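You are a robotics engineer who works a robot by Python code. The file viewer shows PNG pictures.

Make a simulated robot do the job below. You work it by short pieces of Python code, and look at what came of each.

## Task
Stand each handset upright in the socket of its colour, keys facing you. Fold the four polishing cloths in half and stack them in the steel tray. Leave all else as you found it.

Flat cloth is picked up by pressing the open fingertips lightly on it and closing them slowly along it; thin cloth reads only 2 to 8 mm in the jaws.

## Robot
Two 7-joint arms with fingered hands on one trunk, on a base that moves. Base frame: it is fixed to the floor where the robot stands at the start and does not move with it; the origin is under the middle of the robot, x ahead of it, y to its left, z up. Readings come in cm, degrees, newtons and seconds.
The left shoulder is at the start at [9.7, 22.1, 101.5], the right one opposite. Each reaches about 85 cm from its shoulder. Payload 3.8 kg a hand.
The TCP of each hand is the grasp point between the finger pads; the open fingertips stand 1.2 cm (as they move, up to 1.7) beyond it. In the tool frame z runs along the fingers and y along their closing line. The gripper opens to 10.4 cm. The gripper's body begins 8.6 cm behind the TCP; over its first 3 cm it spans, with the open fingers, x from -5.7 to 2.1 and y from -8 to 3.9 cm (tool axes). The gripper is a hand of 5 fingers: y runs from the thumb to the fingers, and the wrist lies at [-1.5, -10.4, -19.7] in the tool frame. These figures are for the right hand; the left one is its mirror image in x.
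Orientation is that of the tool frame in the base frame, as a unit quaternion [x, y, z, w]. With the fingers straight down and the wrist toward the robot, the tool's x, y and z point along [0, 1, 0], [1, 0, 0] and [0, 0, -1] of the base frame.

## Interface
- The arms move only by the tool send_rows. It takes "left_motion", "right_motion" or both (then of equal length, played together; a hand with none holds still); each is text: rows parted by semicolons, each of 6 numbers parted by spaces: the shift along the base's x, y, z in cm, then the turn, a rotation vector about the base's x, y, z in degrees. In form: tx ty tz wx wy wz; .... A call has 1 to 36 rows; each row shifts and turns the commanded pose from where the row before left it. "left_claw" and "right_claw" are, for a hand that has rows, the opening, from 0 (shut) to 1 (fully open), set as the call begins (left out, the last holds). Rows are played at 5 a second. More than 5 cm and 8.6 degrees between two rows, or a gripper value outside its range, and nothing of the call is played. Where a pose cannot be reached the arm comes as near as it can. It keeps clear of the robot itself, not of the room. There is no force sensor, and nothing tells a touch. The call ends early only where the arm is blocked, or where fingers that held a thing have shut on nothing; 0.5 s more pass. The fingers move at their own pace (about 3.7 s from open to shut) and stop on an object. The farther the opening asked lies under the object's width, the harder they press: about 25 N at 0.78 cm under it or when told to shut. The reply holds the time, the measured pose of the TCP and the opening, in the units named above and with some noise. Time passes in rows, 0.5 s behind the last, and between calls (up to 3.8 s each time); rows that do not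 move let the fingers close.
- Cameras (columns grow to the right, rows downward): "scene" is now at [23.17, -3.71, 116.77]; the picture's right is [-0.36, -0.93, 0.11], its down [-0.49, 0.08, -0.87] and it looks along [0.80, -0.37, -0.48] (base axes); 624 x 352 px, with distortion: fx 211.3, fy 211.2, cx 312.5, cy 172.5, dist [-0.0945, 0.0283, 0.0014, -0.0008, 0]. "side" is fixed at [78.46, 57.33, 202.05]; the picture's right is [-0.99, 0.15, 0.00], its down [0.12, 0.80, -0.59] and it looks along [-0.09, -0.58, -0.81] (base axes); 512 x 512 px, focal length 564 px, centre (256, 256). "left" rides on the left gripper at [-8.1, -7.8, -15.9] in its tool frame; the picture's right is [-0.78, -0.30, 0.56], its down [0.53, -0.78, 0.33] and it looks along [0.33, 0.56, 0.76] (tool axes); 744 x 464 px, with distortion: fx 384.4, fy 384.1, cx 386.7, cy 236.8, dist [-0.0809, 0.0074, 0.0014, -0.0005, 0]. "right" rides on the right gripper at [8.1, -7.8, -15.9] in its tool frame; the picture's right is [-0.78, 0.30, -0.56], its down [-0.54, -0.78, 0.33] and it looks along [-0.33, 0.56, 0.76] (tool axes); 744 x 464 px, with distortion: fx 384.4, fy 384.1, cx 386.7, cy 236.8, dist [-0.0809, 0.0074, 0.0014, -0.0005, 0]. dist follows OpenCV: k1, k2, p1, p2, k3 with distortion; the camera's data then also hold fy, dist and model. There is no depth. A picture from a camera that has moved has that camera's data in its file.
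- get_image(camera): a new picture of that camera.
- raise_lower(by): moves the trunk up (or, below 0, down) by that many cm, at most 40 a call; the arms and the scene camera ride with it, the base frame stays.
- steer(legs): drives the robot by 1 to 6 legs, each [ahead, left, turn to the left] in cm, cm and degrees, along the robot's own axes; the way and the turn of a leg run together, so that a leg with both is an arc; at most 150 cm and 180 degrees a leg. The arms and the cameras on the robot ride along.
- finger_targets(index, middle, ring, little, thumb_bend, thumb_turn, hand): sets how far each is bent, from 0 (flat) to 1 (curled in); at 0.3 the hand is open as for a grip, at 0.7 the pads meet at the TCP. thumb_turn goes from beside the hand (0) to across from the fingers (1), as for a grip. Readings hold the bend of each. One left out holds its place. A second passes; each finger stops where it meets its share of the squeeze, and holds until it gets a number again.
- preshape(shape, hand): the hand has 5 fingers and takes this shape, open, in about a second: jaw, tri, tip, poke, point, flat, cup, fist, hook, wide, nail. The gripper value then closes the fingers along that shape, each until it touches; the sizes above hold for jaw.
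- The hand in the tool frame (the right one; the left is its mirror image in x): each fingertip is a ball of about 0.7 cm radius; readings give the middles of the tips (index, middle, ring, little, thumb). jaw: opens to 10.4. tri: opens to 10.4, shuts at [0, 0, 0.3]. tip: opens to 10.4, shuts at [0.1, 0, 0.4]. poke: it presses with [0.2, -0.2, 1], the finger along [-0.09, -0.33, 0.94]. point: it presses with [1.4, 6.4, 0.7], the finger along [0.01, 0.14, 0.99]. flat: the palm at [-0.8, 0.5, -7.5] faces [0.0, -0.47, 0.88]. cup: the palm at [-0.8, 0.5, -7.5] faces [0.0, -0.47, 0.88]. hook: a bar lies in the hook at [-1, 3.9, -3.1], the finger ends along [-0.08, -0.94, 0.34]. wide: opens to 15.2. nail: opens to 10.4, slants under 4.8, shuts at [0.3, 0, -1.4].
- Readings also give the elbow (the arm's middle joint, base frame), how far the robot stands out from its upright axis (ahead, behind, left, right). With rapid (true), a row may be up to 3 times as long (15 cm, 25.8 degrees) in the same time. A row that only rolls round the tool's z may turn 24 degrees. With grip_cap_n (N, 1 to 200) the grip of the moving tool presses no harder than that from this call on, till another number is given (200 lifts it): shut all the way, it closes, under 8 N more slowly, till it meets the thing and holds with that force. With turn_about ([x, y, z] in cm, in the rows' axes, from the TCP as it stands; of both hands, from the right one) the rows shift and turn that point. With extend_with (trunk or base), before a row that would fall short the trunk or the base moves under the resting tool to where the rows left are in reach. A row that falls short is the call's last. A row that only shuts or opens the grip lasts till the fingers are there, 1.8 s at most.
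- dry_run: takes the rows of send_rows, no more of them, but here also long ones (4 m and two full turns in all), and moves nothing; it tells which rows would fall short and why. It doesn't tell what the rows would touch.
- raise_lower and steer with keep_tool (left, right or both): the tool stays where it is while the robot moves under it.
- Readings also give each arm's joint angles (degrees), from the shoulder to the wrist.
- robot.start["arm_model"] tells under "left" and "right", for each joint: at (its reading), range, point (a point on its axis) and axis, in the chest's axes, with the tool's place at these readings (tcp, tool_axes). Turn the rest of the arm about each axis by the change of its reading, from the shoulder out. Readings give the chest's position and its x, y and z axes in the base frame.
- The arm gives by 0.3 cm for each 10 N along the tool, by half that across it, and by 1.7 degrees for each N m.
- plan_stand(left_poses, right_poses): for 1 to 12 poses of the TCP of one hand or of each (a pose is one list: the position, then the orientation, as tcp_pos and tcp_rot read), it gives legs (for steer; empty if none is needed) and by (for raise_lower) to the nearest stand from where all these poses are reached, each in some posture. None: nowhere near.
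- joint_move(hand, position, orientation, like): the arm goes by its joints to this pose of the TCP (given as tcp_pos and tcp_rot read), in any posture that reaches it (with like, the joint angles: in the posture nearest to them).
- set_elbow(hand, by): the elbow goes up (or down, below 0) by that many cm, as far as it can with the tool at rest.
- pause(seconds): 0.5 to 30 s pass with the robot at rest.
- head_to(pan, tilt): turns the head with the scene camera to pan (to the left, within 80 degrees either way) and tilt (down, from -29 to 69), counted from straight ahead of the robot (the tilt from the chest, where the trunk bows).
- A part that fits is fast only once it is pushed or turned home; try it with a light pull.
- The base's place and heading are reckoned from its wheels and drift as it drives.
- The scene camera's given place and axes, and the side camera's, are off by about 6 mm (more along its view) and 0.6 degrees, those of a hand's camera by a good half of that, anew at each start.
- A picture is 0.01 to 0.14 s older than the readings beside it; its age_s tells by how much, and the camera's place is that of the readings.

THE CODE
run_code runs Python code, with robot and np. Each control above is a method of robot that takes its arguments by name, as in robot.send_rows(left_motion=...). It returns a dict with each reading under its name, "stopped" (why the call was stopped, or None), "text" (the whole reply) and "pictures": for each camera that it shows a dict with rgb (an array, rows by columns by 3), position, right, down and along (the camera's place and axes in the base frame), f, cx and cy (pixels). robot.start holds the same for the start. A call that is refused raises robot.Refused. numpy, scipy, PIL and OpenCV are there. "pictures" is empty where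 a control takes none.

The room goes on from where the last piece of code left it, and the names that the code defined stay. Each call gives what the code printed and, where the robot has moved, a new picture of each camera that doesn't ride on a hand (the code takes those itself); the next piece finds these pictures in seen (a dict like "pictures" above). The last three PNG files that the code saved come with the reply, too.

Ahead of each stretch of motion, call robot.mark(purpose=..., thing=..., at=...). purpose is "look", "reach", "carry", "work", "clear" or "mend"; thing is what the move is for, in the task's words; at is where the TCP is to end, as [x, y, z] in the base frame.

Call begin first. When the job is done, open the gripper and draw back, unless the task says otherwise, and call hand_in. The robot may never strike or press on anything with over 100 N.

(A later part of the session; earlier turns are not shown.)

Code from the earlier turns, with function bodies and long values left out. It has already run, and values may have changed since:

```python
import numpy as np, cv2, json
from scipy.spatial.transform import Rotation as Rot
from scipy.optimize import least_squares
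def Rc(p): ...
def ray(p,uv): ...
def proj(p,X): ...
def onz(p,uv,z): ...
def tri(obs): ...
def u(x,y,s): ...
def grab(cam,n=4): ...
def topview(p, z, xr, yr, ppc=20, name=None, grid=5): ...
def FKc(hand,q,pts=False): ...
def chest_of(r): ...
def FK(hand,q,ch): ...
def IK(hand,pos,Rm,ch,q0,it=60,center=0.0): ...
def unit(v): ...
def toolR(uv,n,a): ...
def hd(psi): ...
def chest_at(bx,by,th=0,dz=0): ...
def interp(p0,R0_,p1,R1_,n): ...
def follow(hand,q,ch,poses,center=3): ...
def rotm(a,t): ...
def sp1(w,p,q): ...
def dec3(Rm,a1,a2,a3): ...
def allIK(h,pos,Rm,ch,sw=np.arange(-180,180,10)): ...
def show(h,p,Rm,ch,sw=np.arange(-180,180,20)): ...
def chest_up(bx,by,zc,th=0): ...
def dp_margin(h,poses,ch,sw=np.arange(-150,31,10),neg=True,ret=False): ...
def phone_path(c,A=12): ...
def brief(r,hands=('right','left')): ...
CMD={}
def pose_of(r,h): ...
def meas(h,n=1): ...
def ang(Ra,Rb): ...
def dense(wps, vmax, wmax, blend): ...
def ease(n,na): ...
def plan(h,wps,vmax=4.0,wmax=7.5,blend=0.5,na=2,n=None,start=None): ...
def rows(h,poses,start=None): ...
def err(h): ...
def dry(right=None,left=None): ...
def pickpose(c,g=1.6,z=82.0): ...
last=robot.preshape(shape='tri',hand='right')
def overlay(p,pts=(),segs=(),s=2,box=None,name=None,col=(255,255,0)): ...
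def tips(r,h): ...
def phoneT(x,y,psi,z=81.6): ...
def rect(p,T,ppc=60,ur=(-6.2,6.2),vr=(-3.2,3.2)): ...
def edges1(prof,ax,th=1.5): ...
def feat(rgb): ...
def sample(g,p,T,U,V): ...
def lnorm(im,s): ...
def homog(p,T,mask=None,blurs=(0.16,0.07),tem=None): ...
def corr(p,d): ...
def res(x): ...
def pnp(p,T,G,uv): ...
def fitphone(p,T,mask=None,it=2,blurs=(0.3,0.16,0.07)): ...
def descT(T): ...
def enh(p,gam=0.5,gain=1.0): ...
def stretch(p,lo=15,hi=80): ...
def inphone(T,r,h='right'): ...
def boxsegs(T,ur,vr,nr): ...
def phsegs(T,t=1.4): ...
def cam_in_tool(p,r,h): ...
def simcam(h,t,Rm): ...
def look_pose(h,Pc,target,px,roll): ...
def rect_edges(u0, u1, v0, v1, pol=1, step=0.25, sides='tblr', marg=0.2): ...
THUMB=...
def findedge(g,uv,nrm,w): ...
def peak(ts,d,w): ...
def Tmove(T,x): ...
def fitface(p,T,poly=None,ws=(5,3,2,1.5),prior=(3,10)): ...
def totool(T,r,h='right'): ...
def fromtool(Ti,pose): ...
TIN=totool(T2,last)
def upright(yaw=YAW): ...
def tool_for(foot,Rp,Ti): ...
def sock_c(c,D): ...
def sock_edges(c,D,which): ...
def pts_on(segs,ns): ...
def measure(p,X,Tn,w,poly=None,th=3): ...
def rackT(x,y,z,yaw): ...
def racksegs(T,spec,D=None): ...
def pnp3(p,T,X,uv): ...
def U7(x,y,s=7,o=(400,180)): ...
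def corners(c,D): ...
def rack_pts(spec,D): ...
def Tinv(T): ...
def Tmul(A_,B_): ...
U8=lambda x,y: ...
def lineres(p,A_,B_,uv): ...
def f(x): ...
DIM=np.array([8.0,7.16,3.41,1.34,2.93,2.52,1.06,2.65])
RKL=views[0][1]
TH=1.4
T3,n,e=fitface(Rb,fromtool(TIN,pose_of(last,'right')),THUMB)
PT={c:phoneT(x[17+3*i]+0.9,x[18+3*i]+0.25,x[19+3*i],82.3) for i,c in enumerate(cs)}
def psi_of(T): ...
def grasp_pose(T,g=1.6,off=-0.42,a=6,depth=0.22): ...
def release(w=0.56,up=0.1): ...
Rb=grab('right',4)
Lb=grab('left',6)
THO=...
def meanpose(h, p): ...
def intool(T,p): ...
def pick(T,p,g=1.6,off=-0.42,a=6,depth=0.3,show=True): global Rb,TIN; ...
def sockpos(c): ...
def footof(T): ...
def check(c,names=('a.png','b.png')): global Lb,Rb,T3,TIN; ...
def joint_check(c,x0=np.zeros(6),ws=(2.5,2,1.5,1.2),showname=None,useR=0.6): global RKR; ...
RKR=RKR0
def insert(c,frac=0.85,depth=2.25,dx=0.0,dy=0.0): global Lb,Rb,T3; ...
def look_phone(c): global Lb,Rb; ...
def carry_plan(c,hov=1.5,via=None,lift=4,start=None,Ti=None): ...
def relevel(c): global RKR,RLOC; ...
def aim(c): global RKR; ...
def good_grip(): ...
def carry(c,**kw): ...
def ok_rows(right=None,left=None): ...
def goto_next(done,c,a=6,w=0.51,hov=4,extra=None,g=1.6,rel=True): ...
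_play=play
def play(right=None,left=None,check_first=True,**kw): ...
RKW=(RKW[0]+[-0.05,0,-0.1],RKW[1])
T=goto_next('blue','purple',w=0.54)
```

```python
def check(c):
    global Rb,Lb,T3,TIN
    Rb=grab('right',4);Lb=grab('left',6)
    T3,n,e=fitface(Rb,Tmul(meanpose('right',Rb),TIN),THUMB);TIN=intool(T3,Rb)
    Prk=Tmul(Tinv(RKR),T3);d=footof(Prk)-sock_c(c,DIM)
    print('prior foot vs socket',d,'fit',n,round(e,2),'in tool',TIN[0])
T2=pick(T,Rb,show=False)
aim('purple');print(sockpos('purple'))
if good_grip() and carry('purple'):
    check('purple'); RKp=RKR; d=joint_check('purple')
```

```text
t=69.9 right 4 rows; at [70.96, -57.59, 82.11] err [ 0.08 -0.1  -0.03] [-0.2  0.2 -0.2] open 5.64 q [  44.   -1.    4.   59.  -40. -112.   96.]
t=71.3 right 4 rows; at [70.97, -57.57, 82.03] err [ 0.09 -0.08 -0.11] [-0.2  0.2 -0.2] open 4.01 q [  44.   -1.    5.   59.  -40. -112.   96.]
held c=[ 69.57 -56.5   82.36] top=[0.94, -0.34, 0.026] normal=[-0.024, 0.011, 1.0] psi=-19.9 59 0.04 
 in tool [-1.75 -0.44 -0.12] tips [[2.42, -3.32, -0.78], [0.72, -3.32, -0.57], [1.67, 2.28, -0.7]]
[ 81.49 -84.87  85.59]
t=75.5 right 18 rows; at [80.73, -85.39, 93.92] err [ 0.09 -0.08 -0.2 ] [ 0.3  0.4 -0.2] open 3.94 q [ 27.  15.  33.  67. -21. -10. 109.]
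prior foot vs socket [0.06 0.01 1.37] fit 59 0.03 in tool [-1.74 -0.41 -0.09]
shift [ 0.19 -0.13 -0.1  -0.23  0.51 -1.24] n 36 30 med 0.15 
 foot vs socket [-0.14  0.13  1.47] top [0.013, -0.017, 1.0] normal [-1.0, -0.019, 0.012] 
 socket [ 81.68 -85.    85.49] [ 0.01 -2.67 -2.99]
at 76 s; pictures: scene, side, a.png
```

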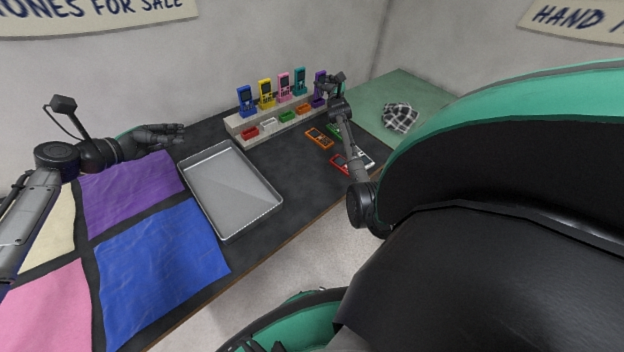

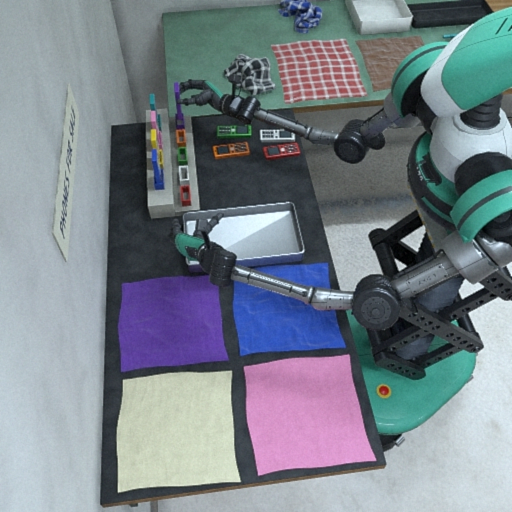

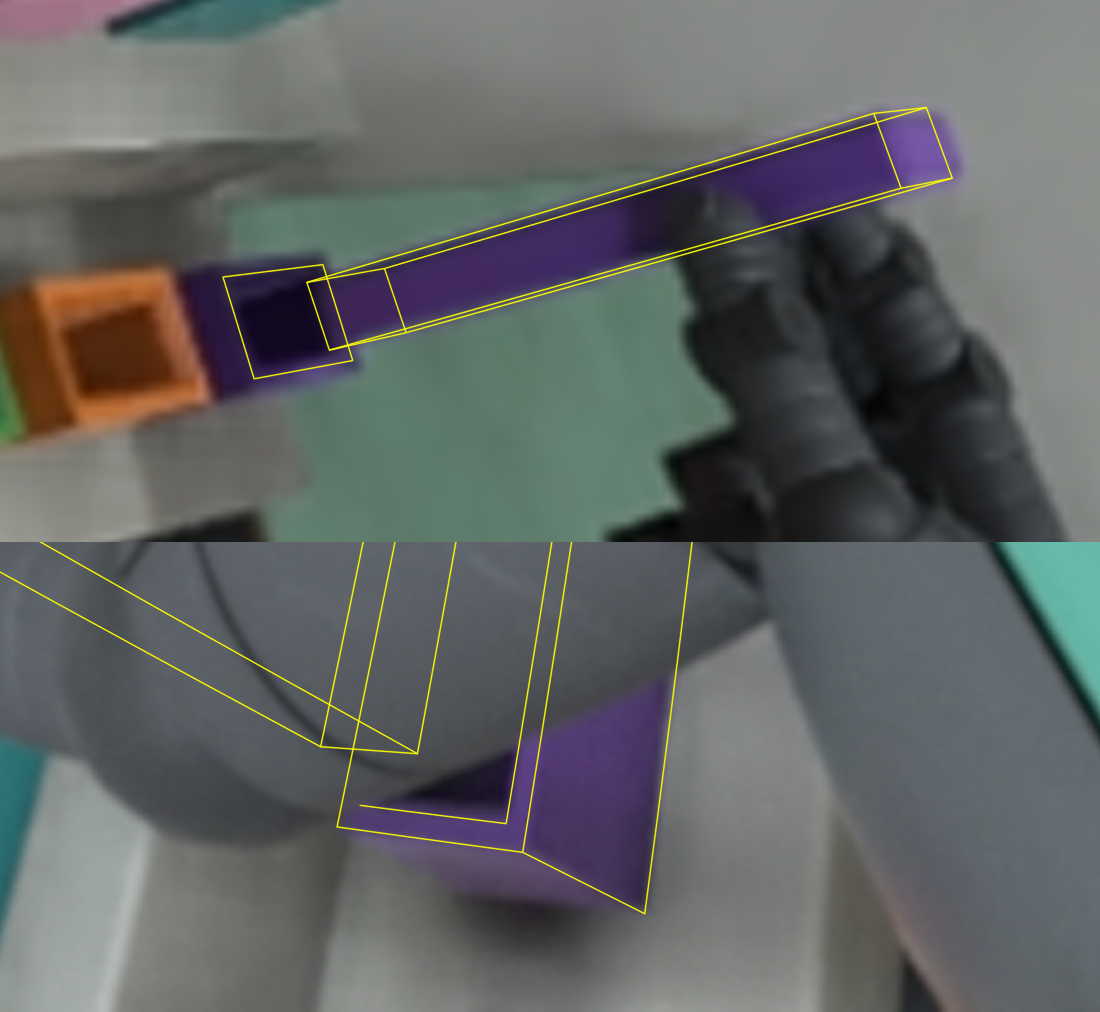

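```python
insert('purple',dx=0.0,depth=2.35,frac=0.7)
```

```text
turn [-0.66 -0.47 -0.79]
t=77.4 right 7 rows; at [80.82, -85.45, 90.14] err [ 0.1  -0.1  -0.15] [ 0.3  0.4 -0.2] open 3.91 q [ 31.  11.  40.  58. -26.  -0. 105.]
foot z rel [ 0.15  0.07 -2.27] slip [0.01 0.   0.07] [0.4 1.2 0.6]
at 77 s; pictures: scene, side, a.png
```

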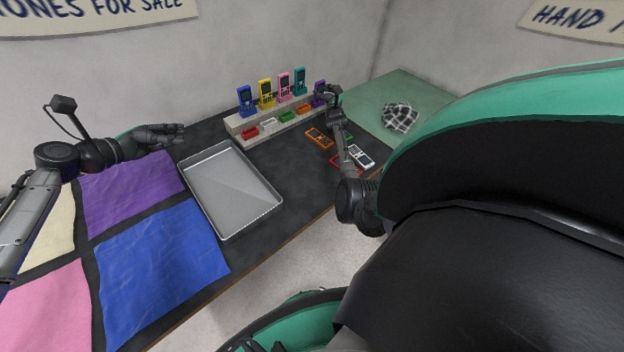

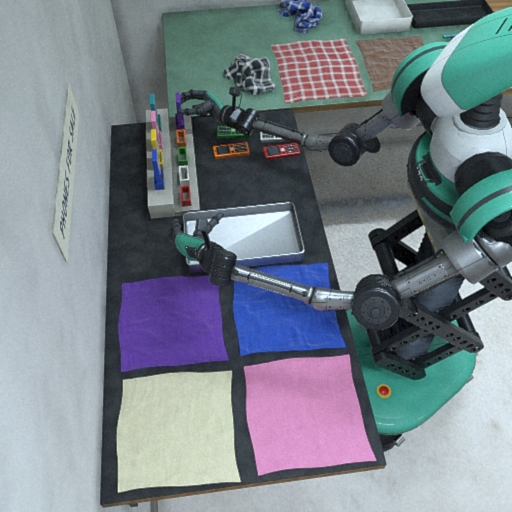

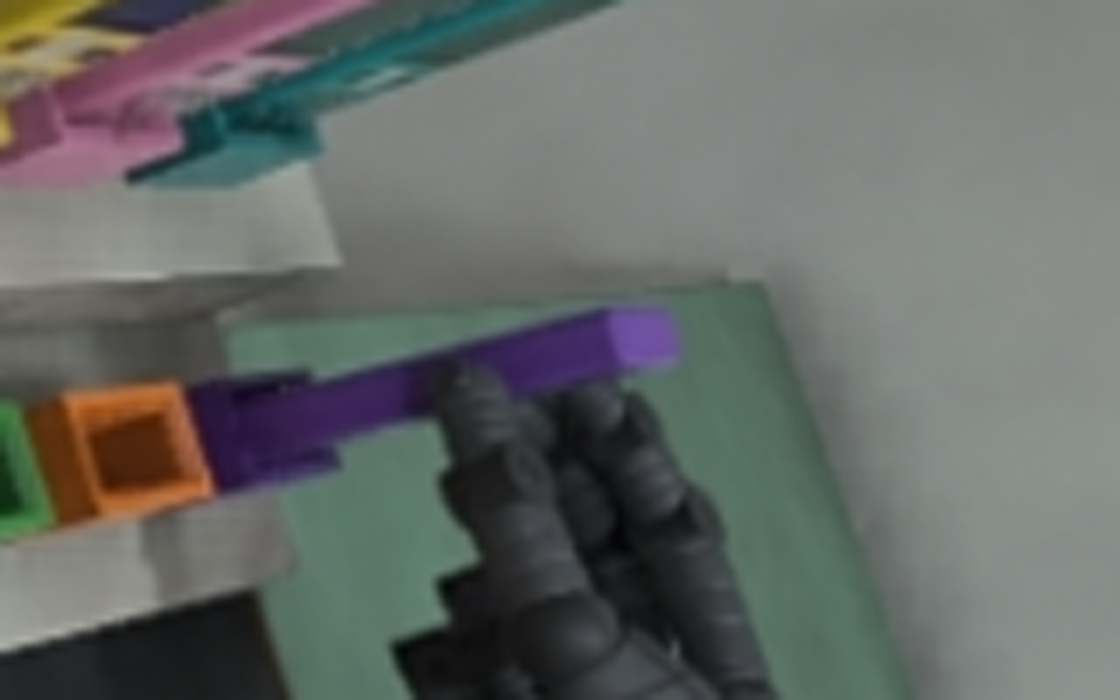

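```python
RKW=relevel('purple'); RLOC=Rot.from_rotvec(np.radians([0.2,-2.7,-2.0])).as_matrix()
T=goto_next('purple','orange',w=0.54)
```

```text
t=78.4 right 3 rows; at [80.87, -85.44, 90.09] err [ 0.15 -0.09 -0.1 ] [ 0.5  0.4 -0.2] open 5.41 q [ 31.  11.  40.  58. -26.   0. 105.]
t=82.3 right 17 rows; at [69.53, -72.55, 85.94] err [ 0.01 -0.05 -0.14] [-0.4  0.3  0. ] open 5.58 q [  36.   28.   -6.   75.  -11. -105.   74.]
orange c=[ 67.86 -72.12  82.23] top=[0.999, 0.024, 0.024] normal=[-0.024, -0.001, 1.0] psi=1.4 86 0.06 elbow [37.5, -59.8, 99.91]
at 82 s; pictures: scene, side, a.png, b.png
```

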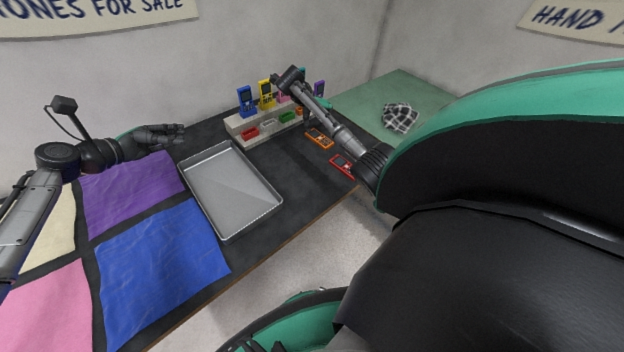

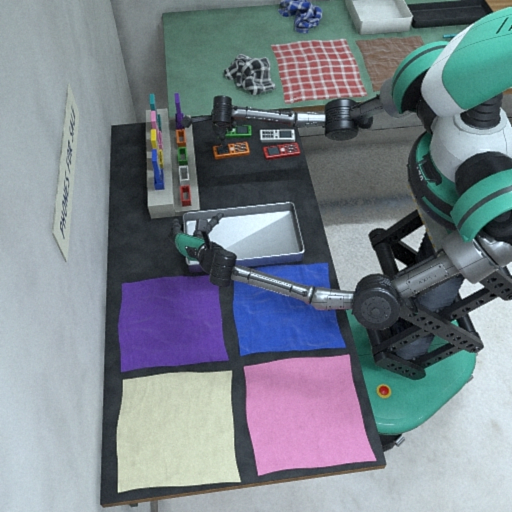

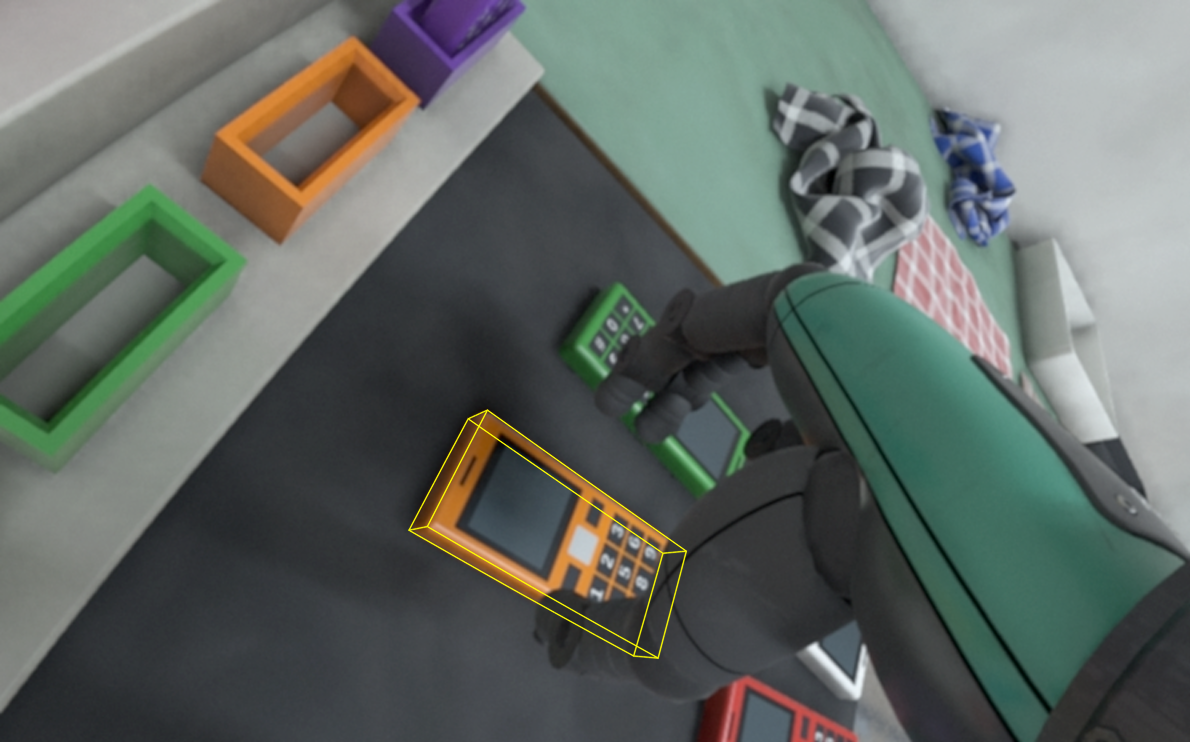

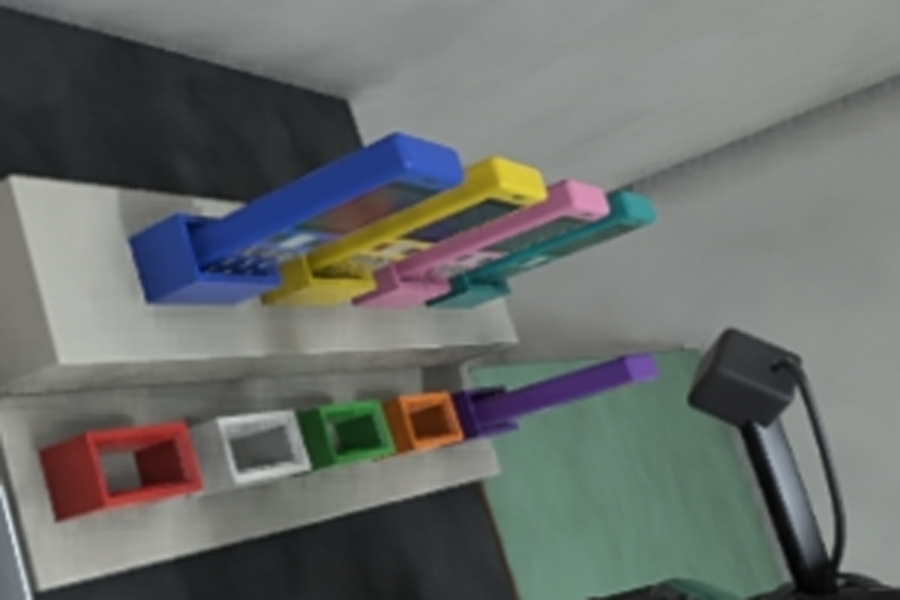

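```python
T2=pick(T,Rb,show=False)
aim('orange');print(sockpos('orange'))
if good_grip() and carry('orange'):
    check('orange'); RKp=RKR; d=joint_check('orange')
```

```text
t=83.5 right 4 rows; at [69.45, -72.5, 81.93] err [ 0.   -0.01 -0.14] [-0.3  0.3 -0.1] open 5.58 q [  34.   26.   -6.   70.  -12. -100.   77.]
t=85.0 right 4 rows; at [69.48, -72.5, 81.95] err [ 0.03 -0.01 -0.12] [-0.3  0.3 -0.1] open 3.88 q [  34.   26.   -6.   70.  -12. -100.   77.]
held c=[ 67.8  -72.07  82.24] top=[0.999, 0.028, 0.024] normal=[-0.024, 0.003, 1.0] psi=1.6 60 0.04 
 in tool [-1.72 -0.45 -0.1 ] tips [[2.46, -3.13, -0.82], [0.67, -3.33, -0.65], [1.74, 2.28, -0.62]]
[ 81.8  -77.    85.49]
t=89.2 right 18 rows; at [81.05, -77.49, 93.87] err [ 0.06 -0.08 -0.14] [ 0.5  0.  -0. ] open 3.84 q [ 20.  10.  23.  78. -50. -18. 140.]
prior foot vs socket [ 0.05 -0.03  1.4 ] fit 60 0.03 in tool [-1.76 -0.41 -0.09]
shift [ 0.07 -0.02 -0.08 -0.14  0.04  0.02] n 35 36 med 0.1 
 foot vs socket [-0.01 -0.02  1.48] top [0.016, -0.001, 1.0] normal [-1.0, -0.001, 0.016] 
 socket [ 81.87 -77.02  85.41] [ 0.06 -2.67 -1.97]
at 89 s; pictures: scene, side, a.png
```

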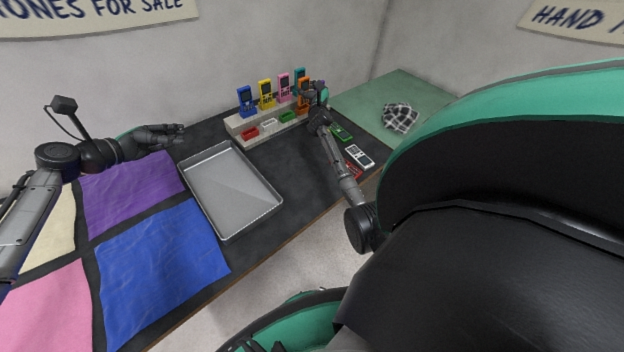

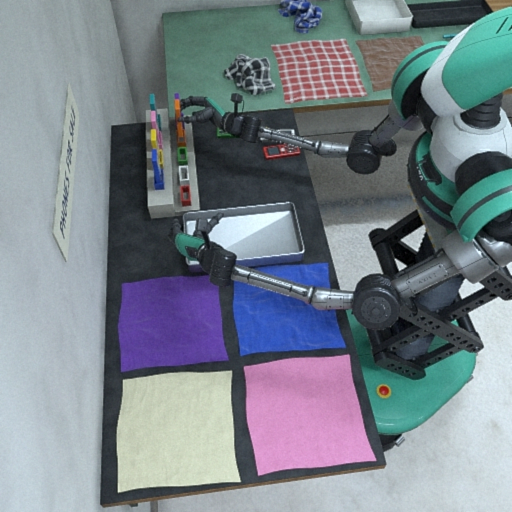

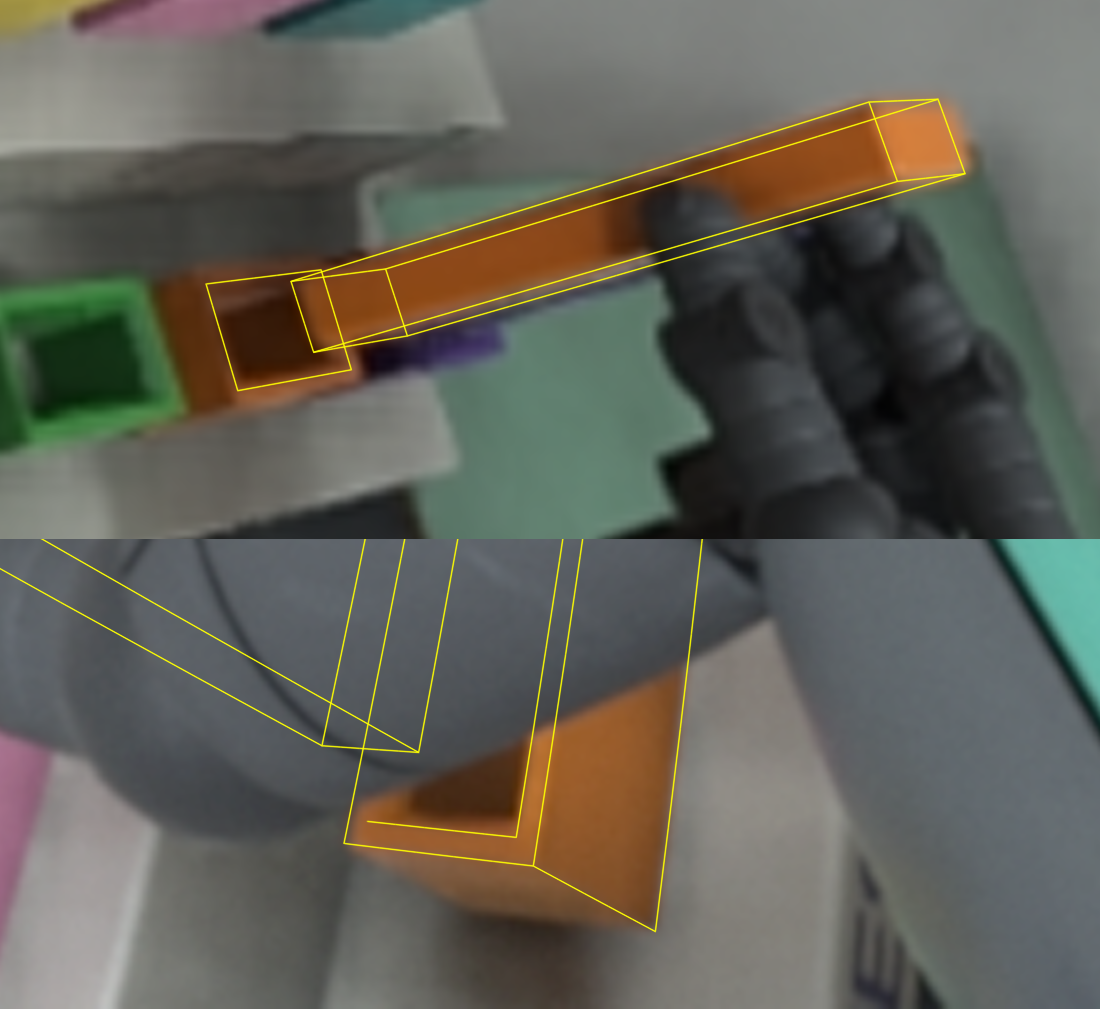

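```python
insert('orange',dx=0.03,depth=2.35,frac=0.7)
RKW=relevel('orange')
ch=chest_of(last)
def path2(c,a=6):
    pg,Rg=grasp_pose(PT[c],a=a); Ti=Tmul(Tinv((pg,Rg)),PT[c]); aim(c)
    ph,Rh=tool_for(sockpos(c)+[0,0,-2.3],RKR[1]@upright(0),Ti)
    up=(pg+[0,0,4],Rg); pre=(ph+[-6,0,6],Rh)
    if abs(psi_of(PT[c]))>90:
        mid=(np.array([66,-72,93.]),toolR(hd(75),[0,0,1],-8))
        return [(pg,Rg),up]+interp(*up,*mid,4)+interp(*mid,*pre,5)+[(ph+[0,0,4],Rh),(ph,Rh)]
    return [(pg,Rg),up]+interp(*up,*pre,5)+[(ph+[0,0,4],Rh),(ph,Rh)]
for dxy in[(0,0),(0,-4),(0,-7),(3,-3),(4,0)]:
    ch2=(ch[0]+[*dxy,0],ch[1]); print(dxy,[round(dp_margin('right',path2(c),ch2,sw=np.arange(-150,21,10))) for c in('green','white','red')])
pg,Rg=grasp_pose(PT['green']);print(np.linalg.norm(pg+Rg@[-1.5,-10.4,-19.7]-(ch[0]+ch[1]@[3.97,-22.1,0])))
```

```text
turn [-0.06 -0.64 -0.06]
t=90.8 right 7 rows; at [81.01, -77.51, 90.06] err [ 0.06 -0.12 -0.12] [ 0.4  0.2 -0.4] open 3.84 q [ 25.   1.  36.  71. -74.  -6. 151.]
foot z rel [-0.03  0.07 -2.28] slip [ 0.05 -0.03 -0.  ] [ 0.1 -0.   0.9]
(0, 0) [-1, -2, -2]
(0, -4) [1, -2, -2]
(0, -7) [0, -2, -2]
(3, -3) [5, 1, -2]
(4, 0) [11, 3, -2]
62.82205146441856
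at 91 s; pictures: scene, side, a.png
```

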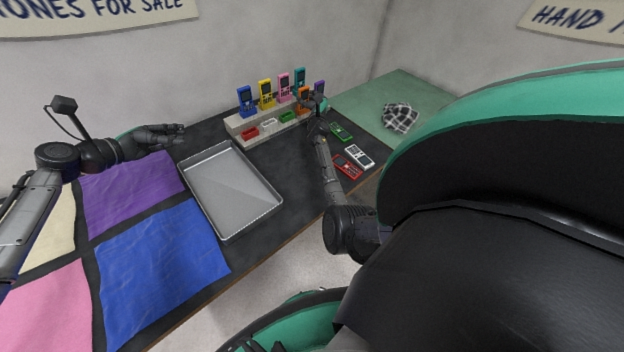

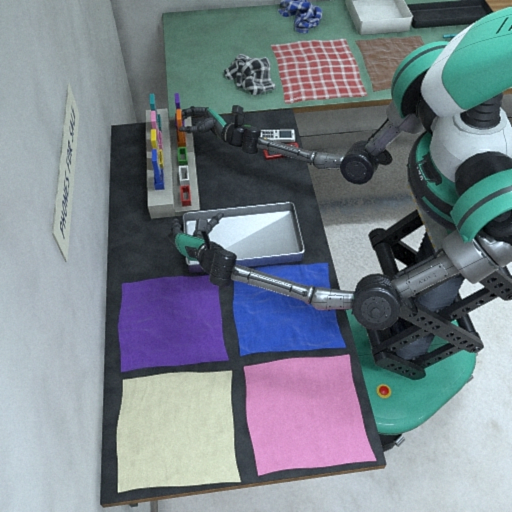

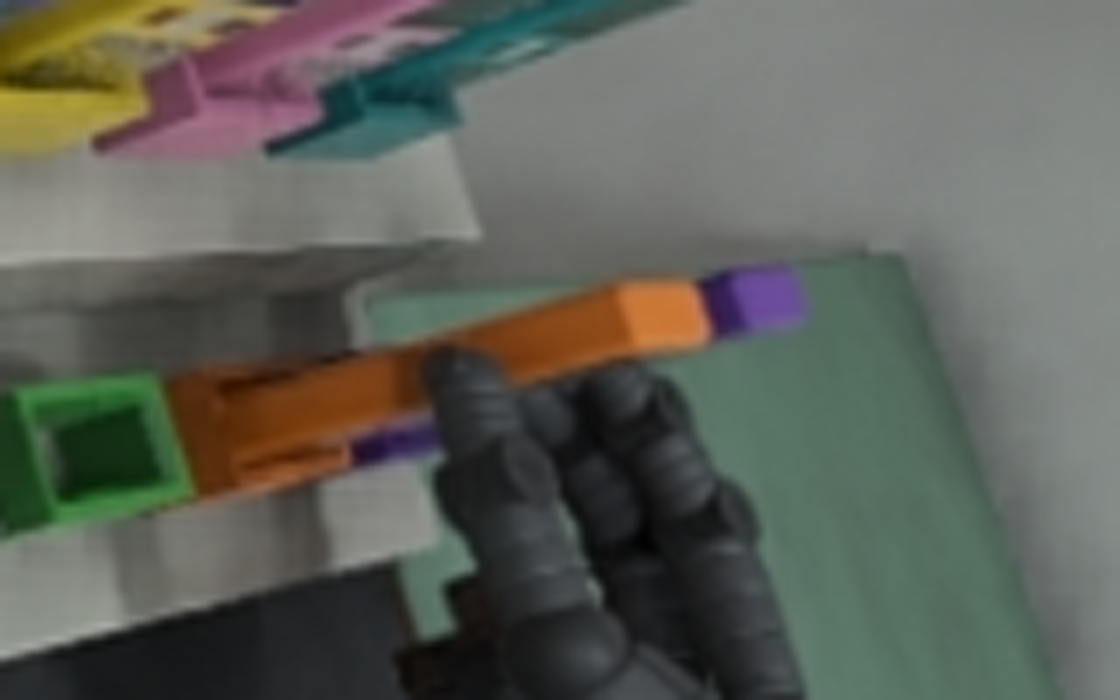

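```python
def chest_model(bx,by,zc,th=0):
    s=(120.93-zc)/(120.93-102.73); pit=4.77+s*(17.78-4.77); cx=-0.65+s*(5.76+0.65)
    Rz=Rot.from_euler('z',th,degrees=True).as_matrix()
    return np.array([bx,by,zc])+Rz@[cx,0,0],Rz@Rot.from_euler('y',pit,degrees=True).as_matrix()
for zc in(116,111,106):
  for dxy in[(0,0),(0,5),(3,0),(3,6),(-4,0)]:
    ch2=chest_model(18.2+dxy[0],-24.45+dxy[1],zc); print(zc,dxy,[round(dp_margin('right',path2(c),ch2,sw=np.arange(-150,21,10))) for c in('green','white','red')])
for c in('green','white','red'):
    print(c); show('right',*path2(c)[-1],ch,np.arange(-140,41,20))
```

```text
116 (0, 0) [24, 16, 10]
116 (0, 5) [-1, 20, 13]
116 (3, 0) [21, 15, 4]
116 (3, 6) [-1, 20, 8]
116 (-4, 0) [-1, 15, 10]
111 (0, 0) [19, 13, 4]
111 (0, 5) [11, 18, 6]
111 (3, 0) [14, 8, -1]
111 (3, 6) [12, 14, 1]
111 (-4, 0) [22, 21, 9]
106 (0, 0) [12, 7, -1]
106 (0, 5) [6, 11, 1]
106 (3, 0) [8, 1, -1]
106 (3, 6) [2, 7, -1]
106 (-4, 0) [18, 15, 7]
green
    -140 [  92.   42. -147.   78.   -2.  -76. -123.] 0 [ 44. -65. 117.]
    -120 [  78.   51. -122.   78.  -15.  -74. -135.] 25 [ 41. -68. 113.]
    -100 [  57.   55.  -90.   78.  -28.  -70. -146.] 26 [ 37. -69. 109.]
    -100 [ 57.  55. -90.  78. 152.  70.  34.] 12 [ 37. -69. 109.]
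    -80 [  36.   51.  -58.   78.  -39.  -63. -157.] 15 [ 34. -68. 104.]
    -80 [ 36.  51. -58.  78. 141.  63.  23.] 23 [ 34. -68. 104.]
    -60 [  22.   42.  -33.   78.  -51.  -55. -167.] 5 [ 31. -65. 100.]
    -60 [ 22.  42. -33.  78. 129.  55.  13.] 35 [ 31. -65. 100.]
    -40 [ 16.  30. -14.  78. 119.  45.   5.] 45 [ 29. -60.  96.]
    -20 [ 14.  17.   2.  78. 108.  34.  -3.] 40 [ 29. -55.  94.]
    0 [ 16.   4.  16.  78. -83. -23. 172.] 0 [ 30. -49.  93.]
    0 [16.  4. 16. 78. 97. 23. -8.] 27 [ 30. -49.  93.]
    20 [22. -9. 32. 78. 80. 11. -7.] 14 [ 33. -44.  94.]
    40 [ 31. -19.  49.  78. 149.  -4. -92.] 4 [ 36. -39.  96.]
    40 [ 31. -19.  49.  78. -31.   4.  88.] 4 [ 36. -39.  96.]
white
    -120 [  82.   42. -127.   81.   -7.  -84. -136.] 20 [ 44. -64. 114.]
    -100 [  64.   48. -100.   81.  -22.  -81. -148.] 24 [ 40. -66. 109.]
    -100 [  64.   48. -100.   81.  158.   81.   32.] 6 [ 40. -66. 109.]
    -80 [  44.   46.  -70.   81.  -35.  -75. -159.] 13 [ 36. -66. 104.]
    -80 [ 44.  46. -70.  81. 145.  75.  21.] 19 [ 36. -66. 104.]
    -60 [  28.   39.  -45.   81.  -48.  -67. -168.] 4 [ 33. -63.  99.]
    -60 [ 28.  39. -45.  81. 132.  67.  12.] 32 [ 33. -63.  99.]
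    -40 [ 19.  28. -25.  81. 120.  57.   3.] 44 [ 31. -59.  96.]
    -20 [ 14.  15.  -9.  81. 109.  46.  -3.] 38 [ 29. -53.  93.]
    0 [14.  1.  6. 81. 96. 34. -7.] 24 [ 29. -47.  92.]
    20 [ 17. -12.  21.  81.  79.  21.  -6.] 11 [ 30. -41.  93.]
red
    -120 [  83.   31. -130.   81.    1.  -92. -135.] 17 [ 47. -59. 114.]
    -100 [  69.   37. -107.   81.  -15.  -90. -148.] 24 [ 44. -62. 109.]
    -80 [  52.   38.  -82.   81.  -31.  -85. -159.] 13 [ 40. -62. 104.]
    -80 [ 52.  38. -82.  81. 149.  85.  21.] 15 [ 40. -62. 104.]
    -60 [  36.   34.  -58.   81.  -45.  -78. -169.] 3 [ 36. -60.  99.]
    -60 [ 36.  34. -58.  81. 135.  78.  11.] 29 [ 36. -60.  99.]
    -40 [ 24.  24. -37.  81. 122.  68.   3.] 42 [ 33. -57.  96.]
    -20 [ 17.  12. -20.  81. 108.  57.  -2.] 35 [ 31. -52.  93.]
    0 [14. -1. -5. 81. 94. 45. -5.] 22 [ 29. -46.  92.]
    20 [ 15. -15.   9.  81.  78.  33.  -4.] 8 [ 29. -40.  93.]
at 91 s; pictures: none, as the robot has not moved
```

```python
Lref=grab('left',6)
p0,R0_=CMD['right']
robot.mark(purpose='clear',thing='orange handset',at=(p0+[-7,0,3]).round(1).tolist())
release(w=0.54,up=-0.1)
play(plan('right',[(p0+[-4,0,0.7],R0_),(p0+[-7,0,3],R0_)],vmax=2.8,na=1))
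pg,Rg=grasp_pose(PT['green'])
robot.mark(purpose='reach',thing='green handset',at=pg.round(1).tolist())
last=robot.raise_lower(by=-6,keep_tool='both'); brief(last); print(last['chest position'],last['chest axes'],err('right'),err('left'))
def midR(Ra_,Rb_,frac=0.3):
    nat=toolR(hd(85),[0,0,1],0)
    rv=Rot.from_matrix(Rb_@Ra_.T).as_rotvec(); th=np.linalg.norm(rv); ax=rv/th
    c=[Rot.from_rotvec(ax*t).as_matrix()@Ra_ for t in(th/2,th/2-np.pi)]
    m=min(c,key=lambda M:ang(M,nat))
    return Rot.from_rotvec(frac*Rot.from_matrix(nat@m.T).as_rotvec()).as_matrix()@m
p0,R0_=CMD['right']
for fr in(0.2,0.5):
    pa=plan('right',[(np.array([69,-76,94.]),midR(R0_,Rg,fr)),(pg+[0,0,7],Rg),(pg+[0,0,4],Rg)],vmax=3.8,wmax=8,blend=0.8)
    print(fr,len(pa),ok_rows(pa+[(pg,Rg)]))
```

```text
t=91.9 right 3 rows; at [81.0, -77.43, 89.94] err [ 0.05 -0.04 -0.14] [ 0.3  0.2 -0.4] open 5.47 q [ 26.   0.  37.  71. -76.  -6. 151.]
t=93.2 right 4 rows; at [73.99, -77.4, 93.07] err [ 0.04 -0.01 -0.11] [ 0.5  0.1 -0.5] open 5.61 q [  5.  11.  24.  93. -46. -20. 143.]
t=94.9 stopped=None
 right pos [73.94, -77.44, 93.14] rot [0.735, -0.02, 0.677, 0.009] open 5.61 q [2.9, 19.4, 21.4, 105.3, -31.7, -32.1, 137.8]
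 left pos [79.72, -33.26, 95.72] rot [0.553, 0.577, -0.537, 0.272] open 10.37 q [58.6, 13.7, -41.2, 69.9, 83.1, -52.0, 48.5]
[19.32, -24.38, 114.85] [[0.9894, 0.0058, -0.1451], [-0.0059, 1.0, 0.0], [0.1451, 0.0008, 0.9894]] (array([-0.01, -0.05, -0.04]), array([ 0.3,  0. , -0.4])) (array([-0.13,  0.08,  0.02]), array([ 0.1, -0.3, -0.1]))
0.2 26 True
0.5 26 True
at 95 s; pictures: scene, side
```

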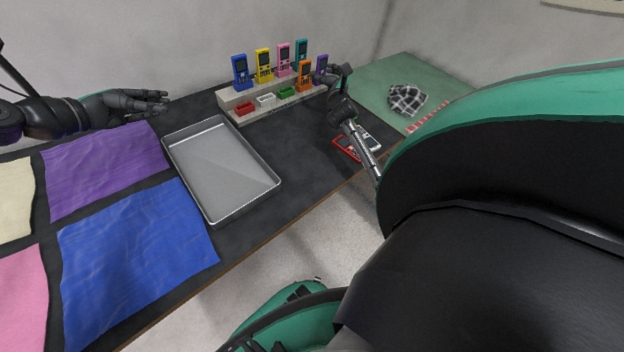

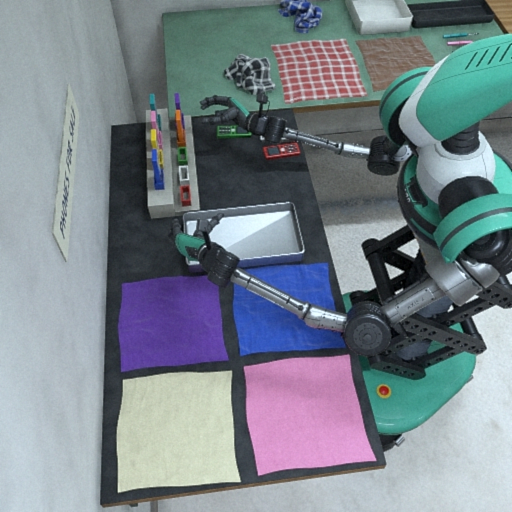

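```python
def hull(h='right'):
    s=1 if h=='right' else -1
    pts=[(0.9,4.5,1),(-0.9,4.5,1),(0,-4.5,1),(2.4,6,-4),(-5.8,4,-3),(-5.8,-2,-10),(2,-8,-10),(8.1,-7.8,-15.9),(10.5,-9,-18),(-1.5,-10.4,-19.7)]
    return np.array(pts)*[s,1,1]
def extent(pa,h='right'):
    W=np.array([p+hull(h)@Rm.T for p,Rm in pa]).reshape(-1,3); print('hand extent min',W.min(0).round(1),'max',W.max(0).round(1))
pa=plan('right',[(np.array([68,-77,93.]),midR(R0_,Rg,0.3)),(pg+[0,0,7],Rg),(pg+[0,0,4],Rg)],vmax=3.8,wmax=8,blend=0.8)
extent(pa)
play(pa,rc=0.54)
PT['green']=phoneT(65.3,-80.9,173,82.2)
T=look_phone('green')
```

```text
hand extent min [ 48.5 -92.4  85. ] max [ 74.9 -66.9 108.2]
t=100.5 right 26 rows; at [64.44, -80.1, 86.0] err [ 0.07 -0.13 -0.08] [ 0.2 -0.1  0. ] open 5.61 q [-57. 119.  16.  46.  -6.  81.  50.]
ecc failed
green c=[ 65.46 -81.65  81.76] top=[-0.979, 0.085, 0.184] normal=[0.161, -0.229, 0.96] psi=175.0 18 0.07 elbow [38.2, -71.59, 117.6]
at 100 s; pictures: scene, side, a.png, b.png
```

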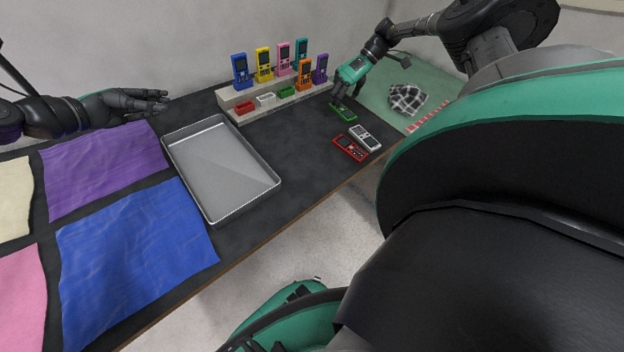

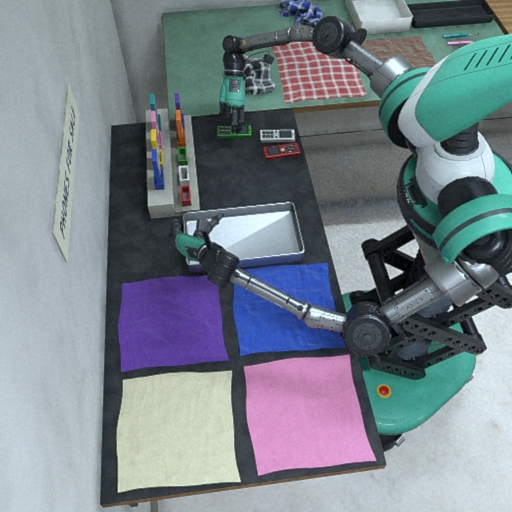

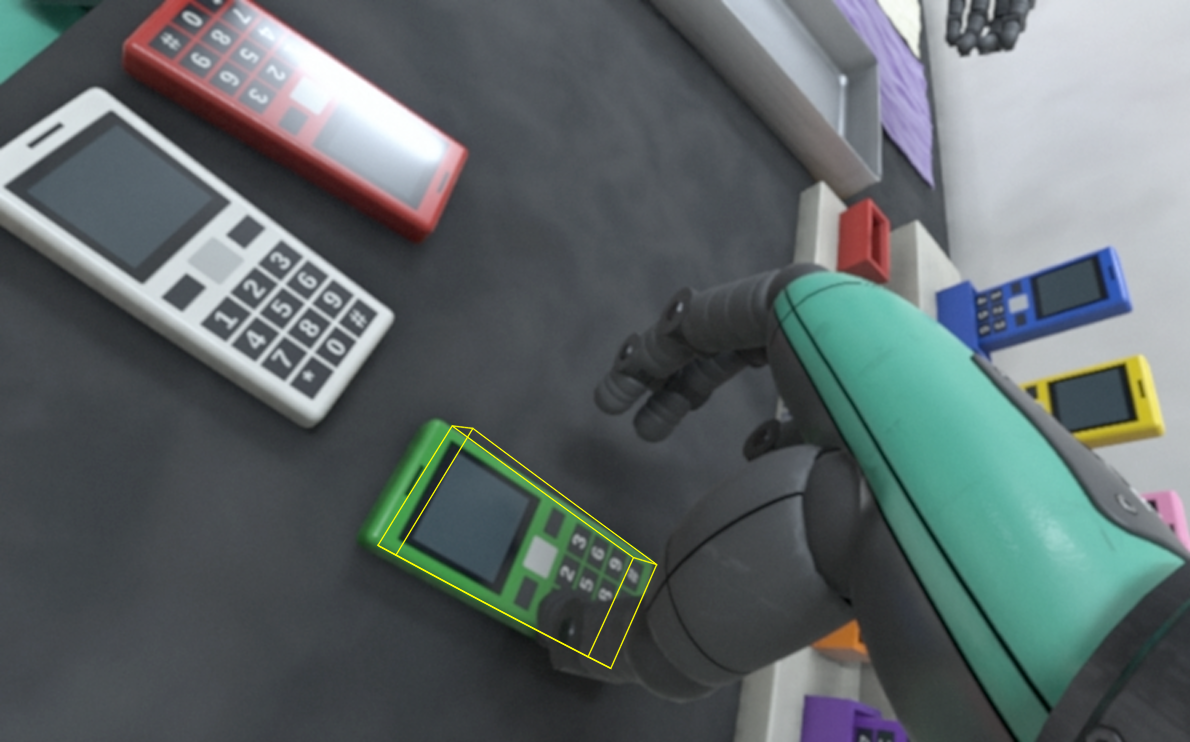

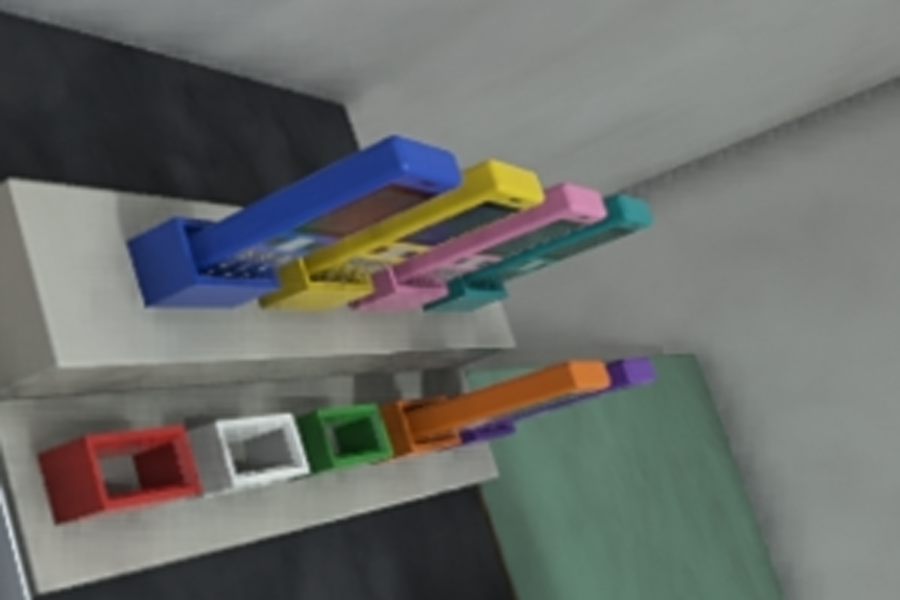

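```python
SCR=np.array([(4.546,1.835),(4.546,-1.835),(.552,-1.835),(.552,1.835)])
T,rms=pnp(Rb,PT['green'],SCR,np.array([u(*q,1.6) for q in[(396,535),(452,443),(541,498),(498,594)]]))
T,n,e=fitface(Rb,T,THO,ws=(4,3,2,1.5),prior=(3,30));T,n,e=fitface(Rb,T,THO,ws=(2,1.5));print(descT(T),n,e)
Tw,cc,rms=fitphone(Rb,phoneT(T[0][0]-13.3,T[0][1]+4,172,T[0][2]));Tw,n,e=fitface(Rb,Tw);print('white',descT(Tw),cc,n,e)
overlay(enh(Rb,.8),segs=phsegs(T,TH)+phsegs(Tw,TH),s=2.2,box=(0,0,520,464),name='a.png')
# left camera: follow rack points from the old picture
def retrack(Lold,Lnew,RKold):
    X=np.vstack([corners(c,DIM)[:4] for c in('red','white','green')]+[corners('red',DIM)[4:],corners('blue',DIM)[[0,3,4,5]],corners('yellow',DIM)[[3,5]],corners('pink',DIM)[[5]]]+[sock_c(c,DIM)+[0,2.2,8.2] for c in('blue','yellow','pink','teal')])
    uv=proj(Lold,RKold[0]+X@RKold[1].T).astype(np.float32)
    g=[cv2.cvtColor(q['rgb'],cv2.COLOR_RGB2GRAY) for q in(Lold,Lnew)]
    nw,st,er=cv2.calcOpticalFlowPyrLK(g[0],g[1],uv,None,winSize=(15,15),maxLevel=2)
    s=least_squares(lambda x:np.r_[(proj(Lnew,Tmove(RKold,x)[0]+X@Tmove(RKold,x)[1].T)-nw).ravel(),x*0.2],np.zeros(6),loss='cauchy',f_scale=.2)
    print('retrack',s.x,np.median(np.abs(s.fun)));return Tmove(RKold,s.x)
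Lb=grab('left',6);RKL=retrack(Lref,Lb,RKL);Lref=Lb
overlay(Lb,segs=racksegs(RKL,{c:'if ib il ir' for c in('red','white','green')}),s=7,box=(400,230,560,310),name='b.png')
```

```text
c=[ 64.63 -81.65  82.04] top=[-0.992, 0.129, 0.006] normal=[0.004, -0.015, 1.0] psi=172.6 89 0.03946285924609989
white c=[ 51.37 -77.52  82.13] top=[-0.989, 0.149, 0.007] normal=[0.005, -0.016, 1.0] psi=171.4 0.9896432873368971 106 0.05094153608007136
retrack [ 0.02 -0.12  0.04 -0.16  0.03 -0.03] 0.05821109850364792
at 100 s; pictures: a.png, b.png
```

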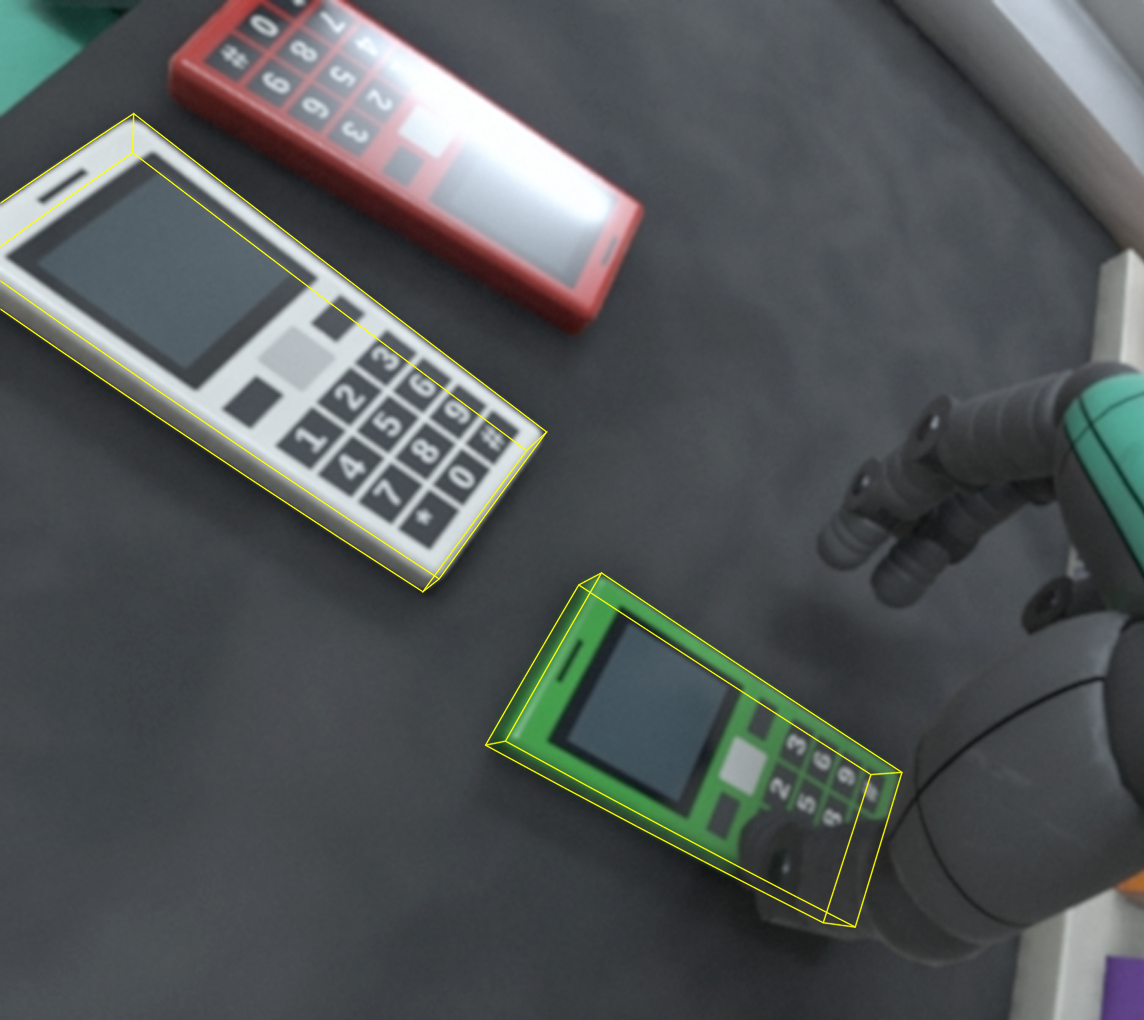

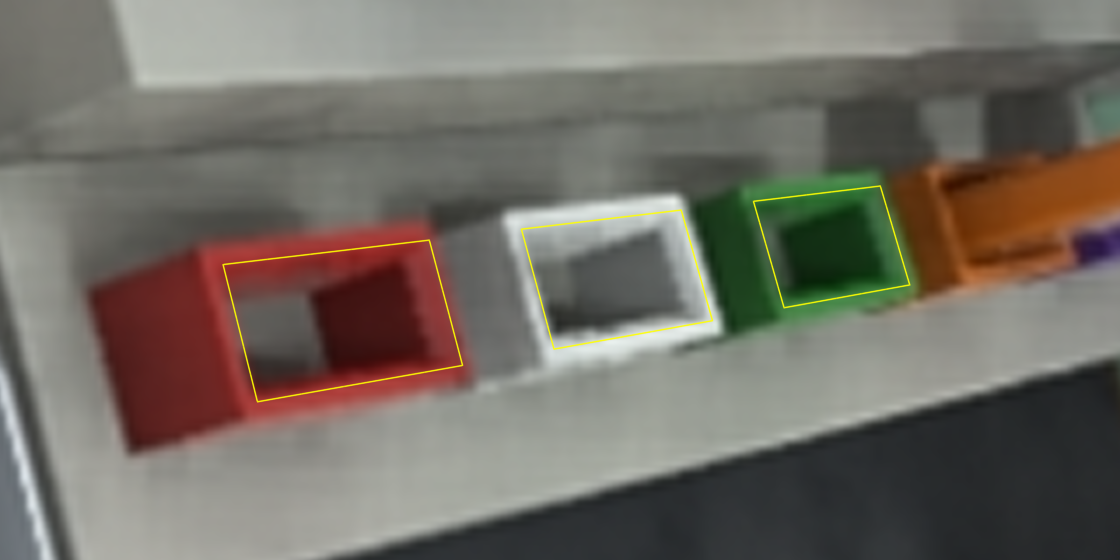

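```python
PT['green']=T;PT['white']=Tw
def grasp_pose(T,g=1.6,off=-0.42,a=7.3,depth=0.3):
    p=T[0]+g*T[1][:,0]+off*T[1][:,1]-depth*T[1][:,2]
    return p,toolR(T[1][:,0],T[1][:,2],a)
T2=pick(T,Rb,a=7.3,show=False)
aim('green')
def via_rev(c,pos):
    ph,Rh=tool_for(sockpos(c),RKR[1]@upright(0),TIN)
    return [(np.array(pos,float),midR(CMD['right'][1],Rh,0.3))]
vi=via_rev('green',[68,-75,93])
pa=carry_plan('green',hov=2,via=vi); extent(pa); print(len(pa),np.min([footof(Tmul(q,TIN))[2] for q in pa[3:]]))
if good_grip() and carry('green',hov=2,via=vi):
    check('green'); RKp=RKR
    Prk=Tmul(Tinv(RKR),T3);TL=Tmul(RKL,Prk)
    overlay(Lb,segs=phsegs(TL,TH)+racksegs(RKL,{'green':'if ib il ir'}),s=8,box=(490,210,640,290),name='a.png')
    overlay(enh(Rb,.8),segs=phsegs(T3,TH)+racksegs(RKR,{'green':'of ob ol or bf vfl il if'}),s=5,box=(380,350,600,464),name='b.png')
```

```text
t=101.9 right 5 rows; at [63.09, -80.98, 81.76] err [ 0.07 -0.04 -0.03] [ 0.2 -0.1 -0.2] open 5.61 q [-67. 119.  16.  42.   2.  80.  44.]
t=103.9 right 4 rows; at [63.07, -80.94, 81.72] err [ 0.05  0.   -0.07] [ 0.2 -0.1 -0.4] open 3.88 q [-66. 119.  16.  43.   2.  80.  44.]
held c=[ 64.63 -81.64  82.07] top=[-0.991, 0.136, 0.004] normal=[0.002, -0.014, 1.0] psi=172.2 63 0.04 
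 in tool [-1.61 -0.45 -0.12] tips [[2.41, -3.24, -0.85], [0.76, -3.24, -0.61], [1.69, 2.35, -0.63]]
hand extent min [ 47.9 -92.4  81.9] max [ 82.3 -58.3 108.6]
30 86.28892185825904
t=110.3 right 30 rows; at [81.22, -69.45, 94.15] err [ 0.04 -0.04 -0.17] [ 0.1  0.2 -0.1] open 3.88 q [ 43.  65. -56.  99. 156.  69.  10.]
prior foot vs socket [ 0.09 -0.06  1.85] fit 62 0.04 in tool [-1.64 -0.42 -0.09]
at 110 s; pictures: scene, side, a.png, b.png
```

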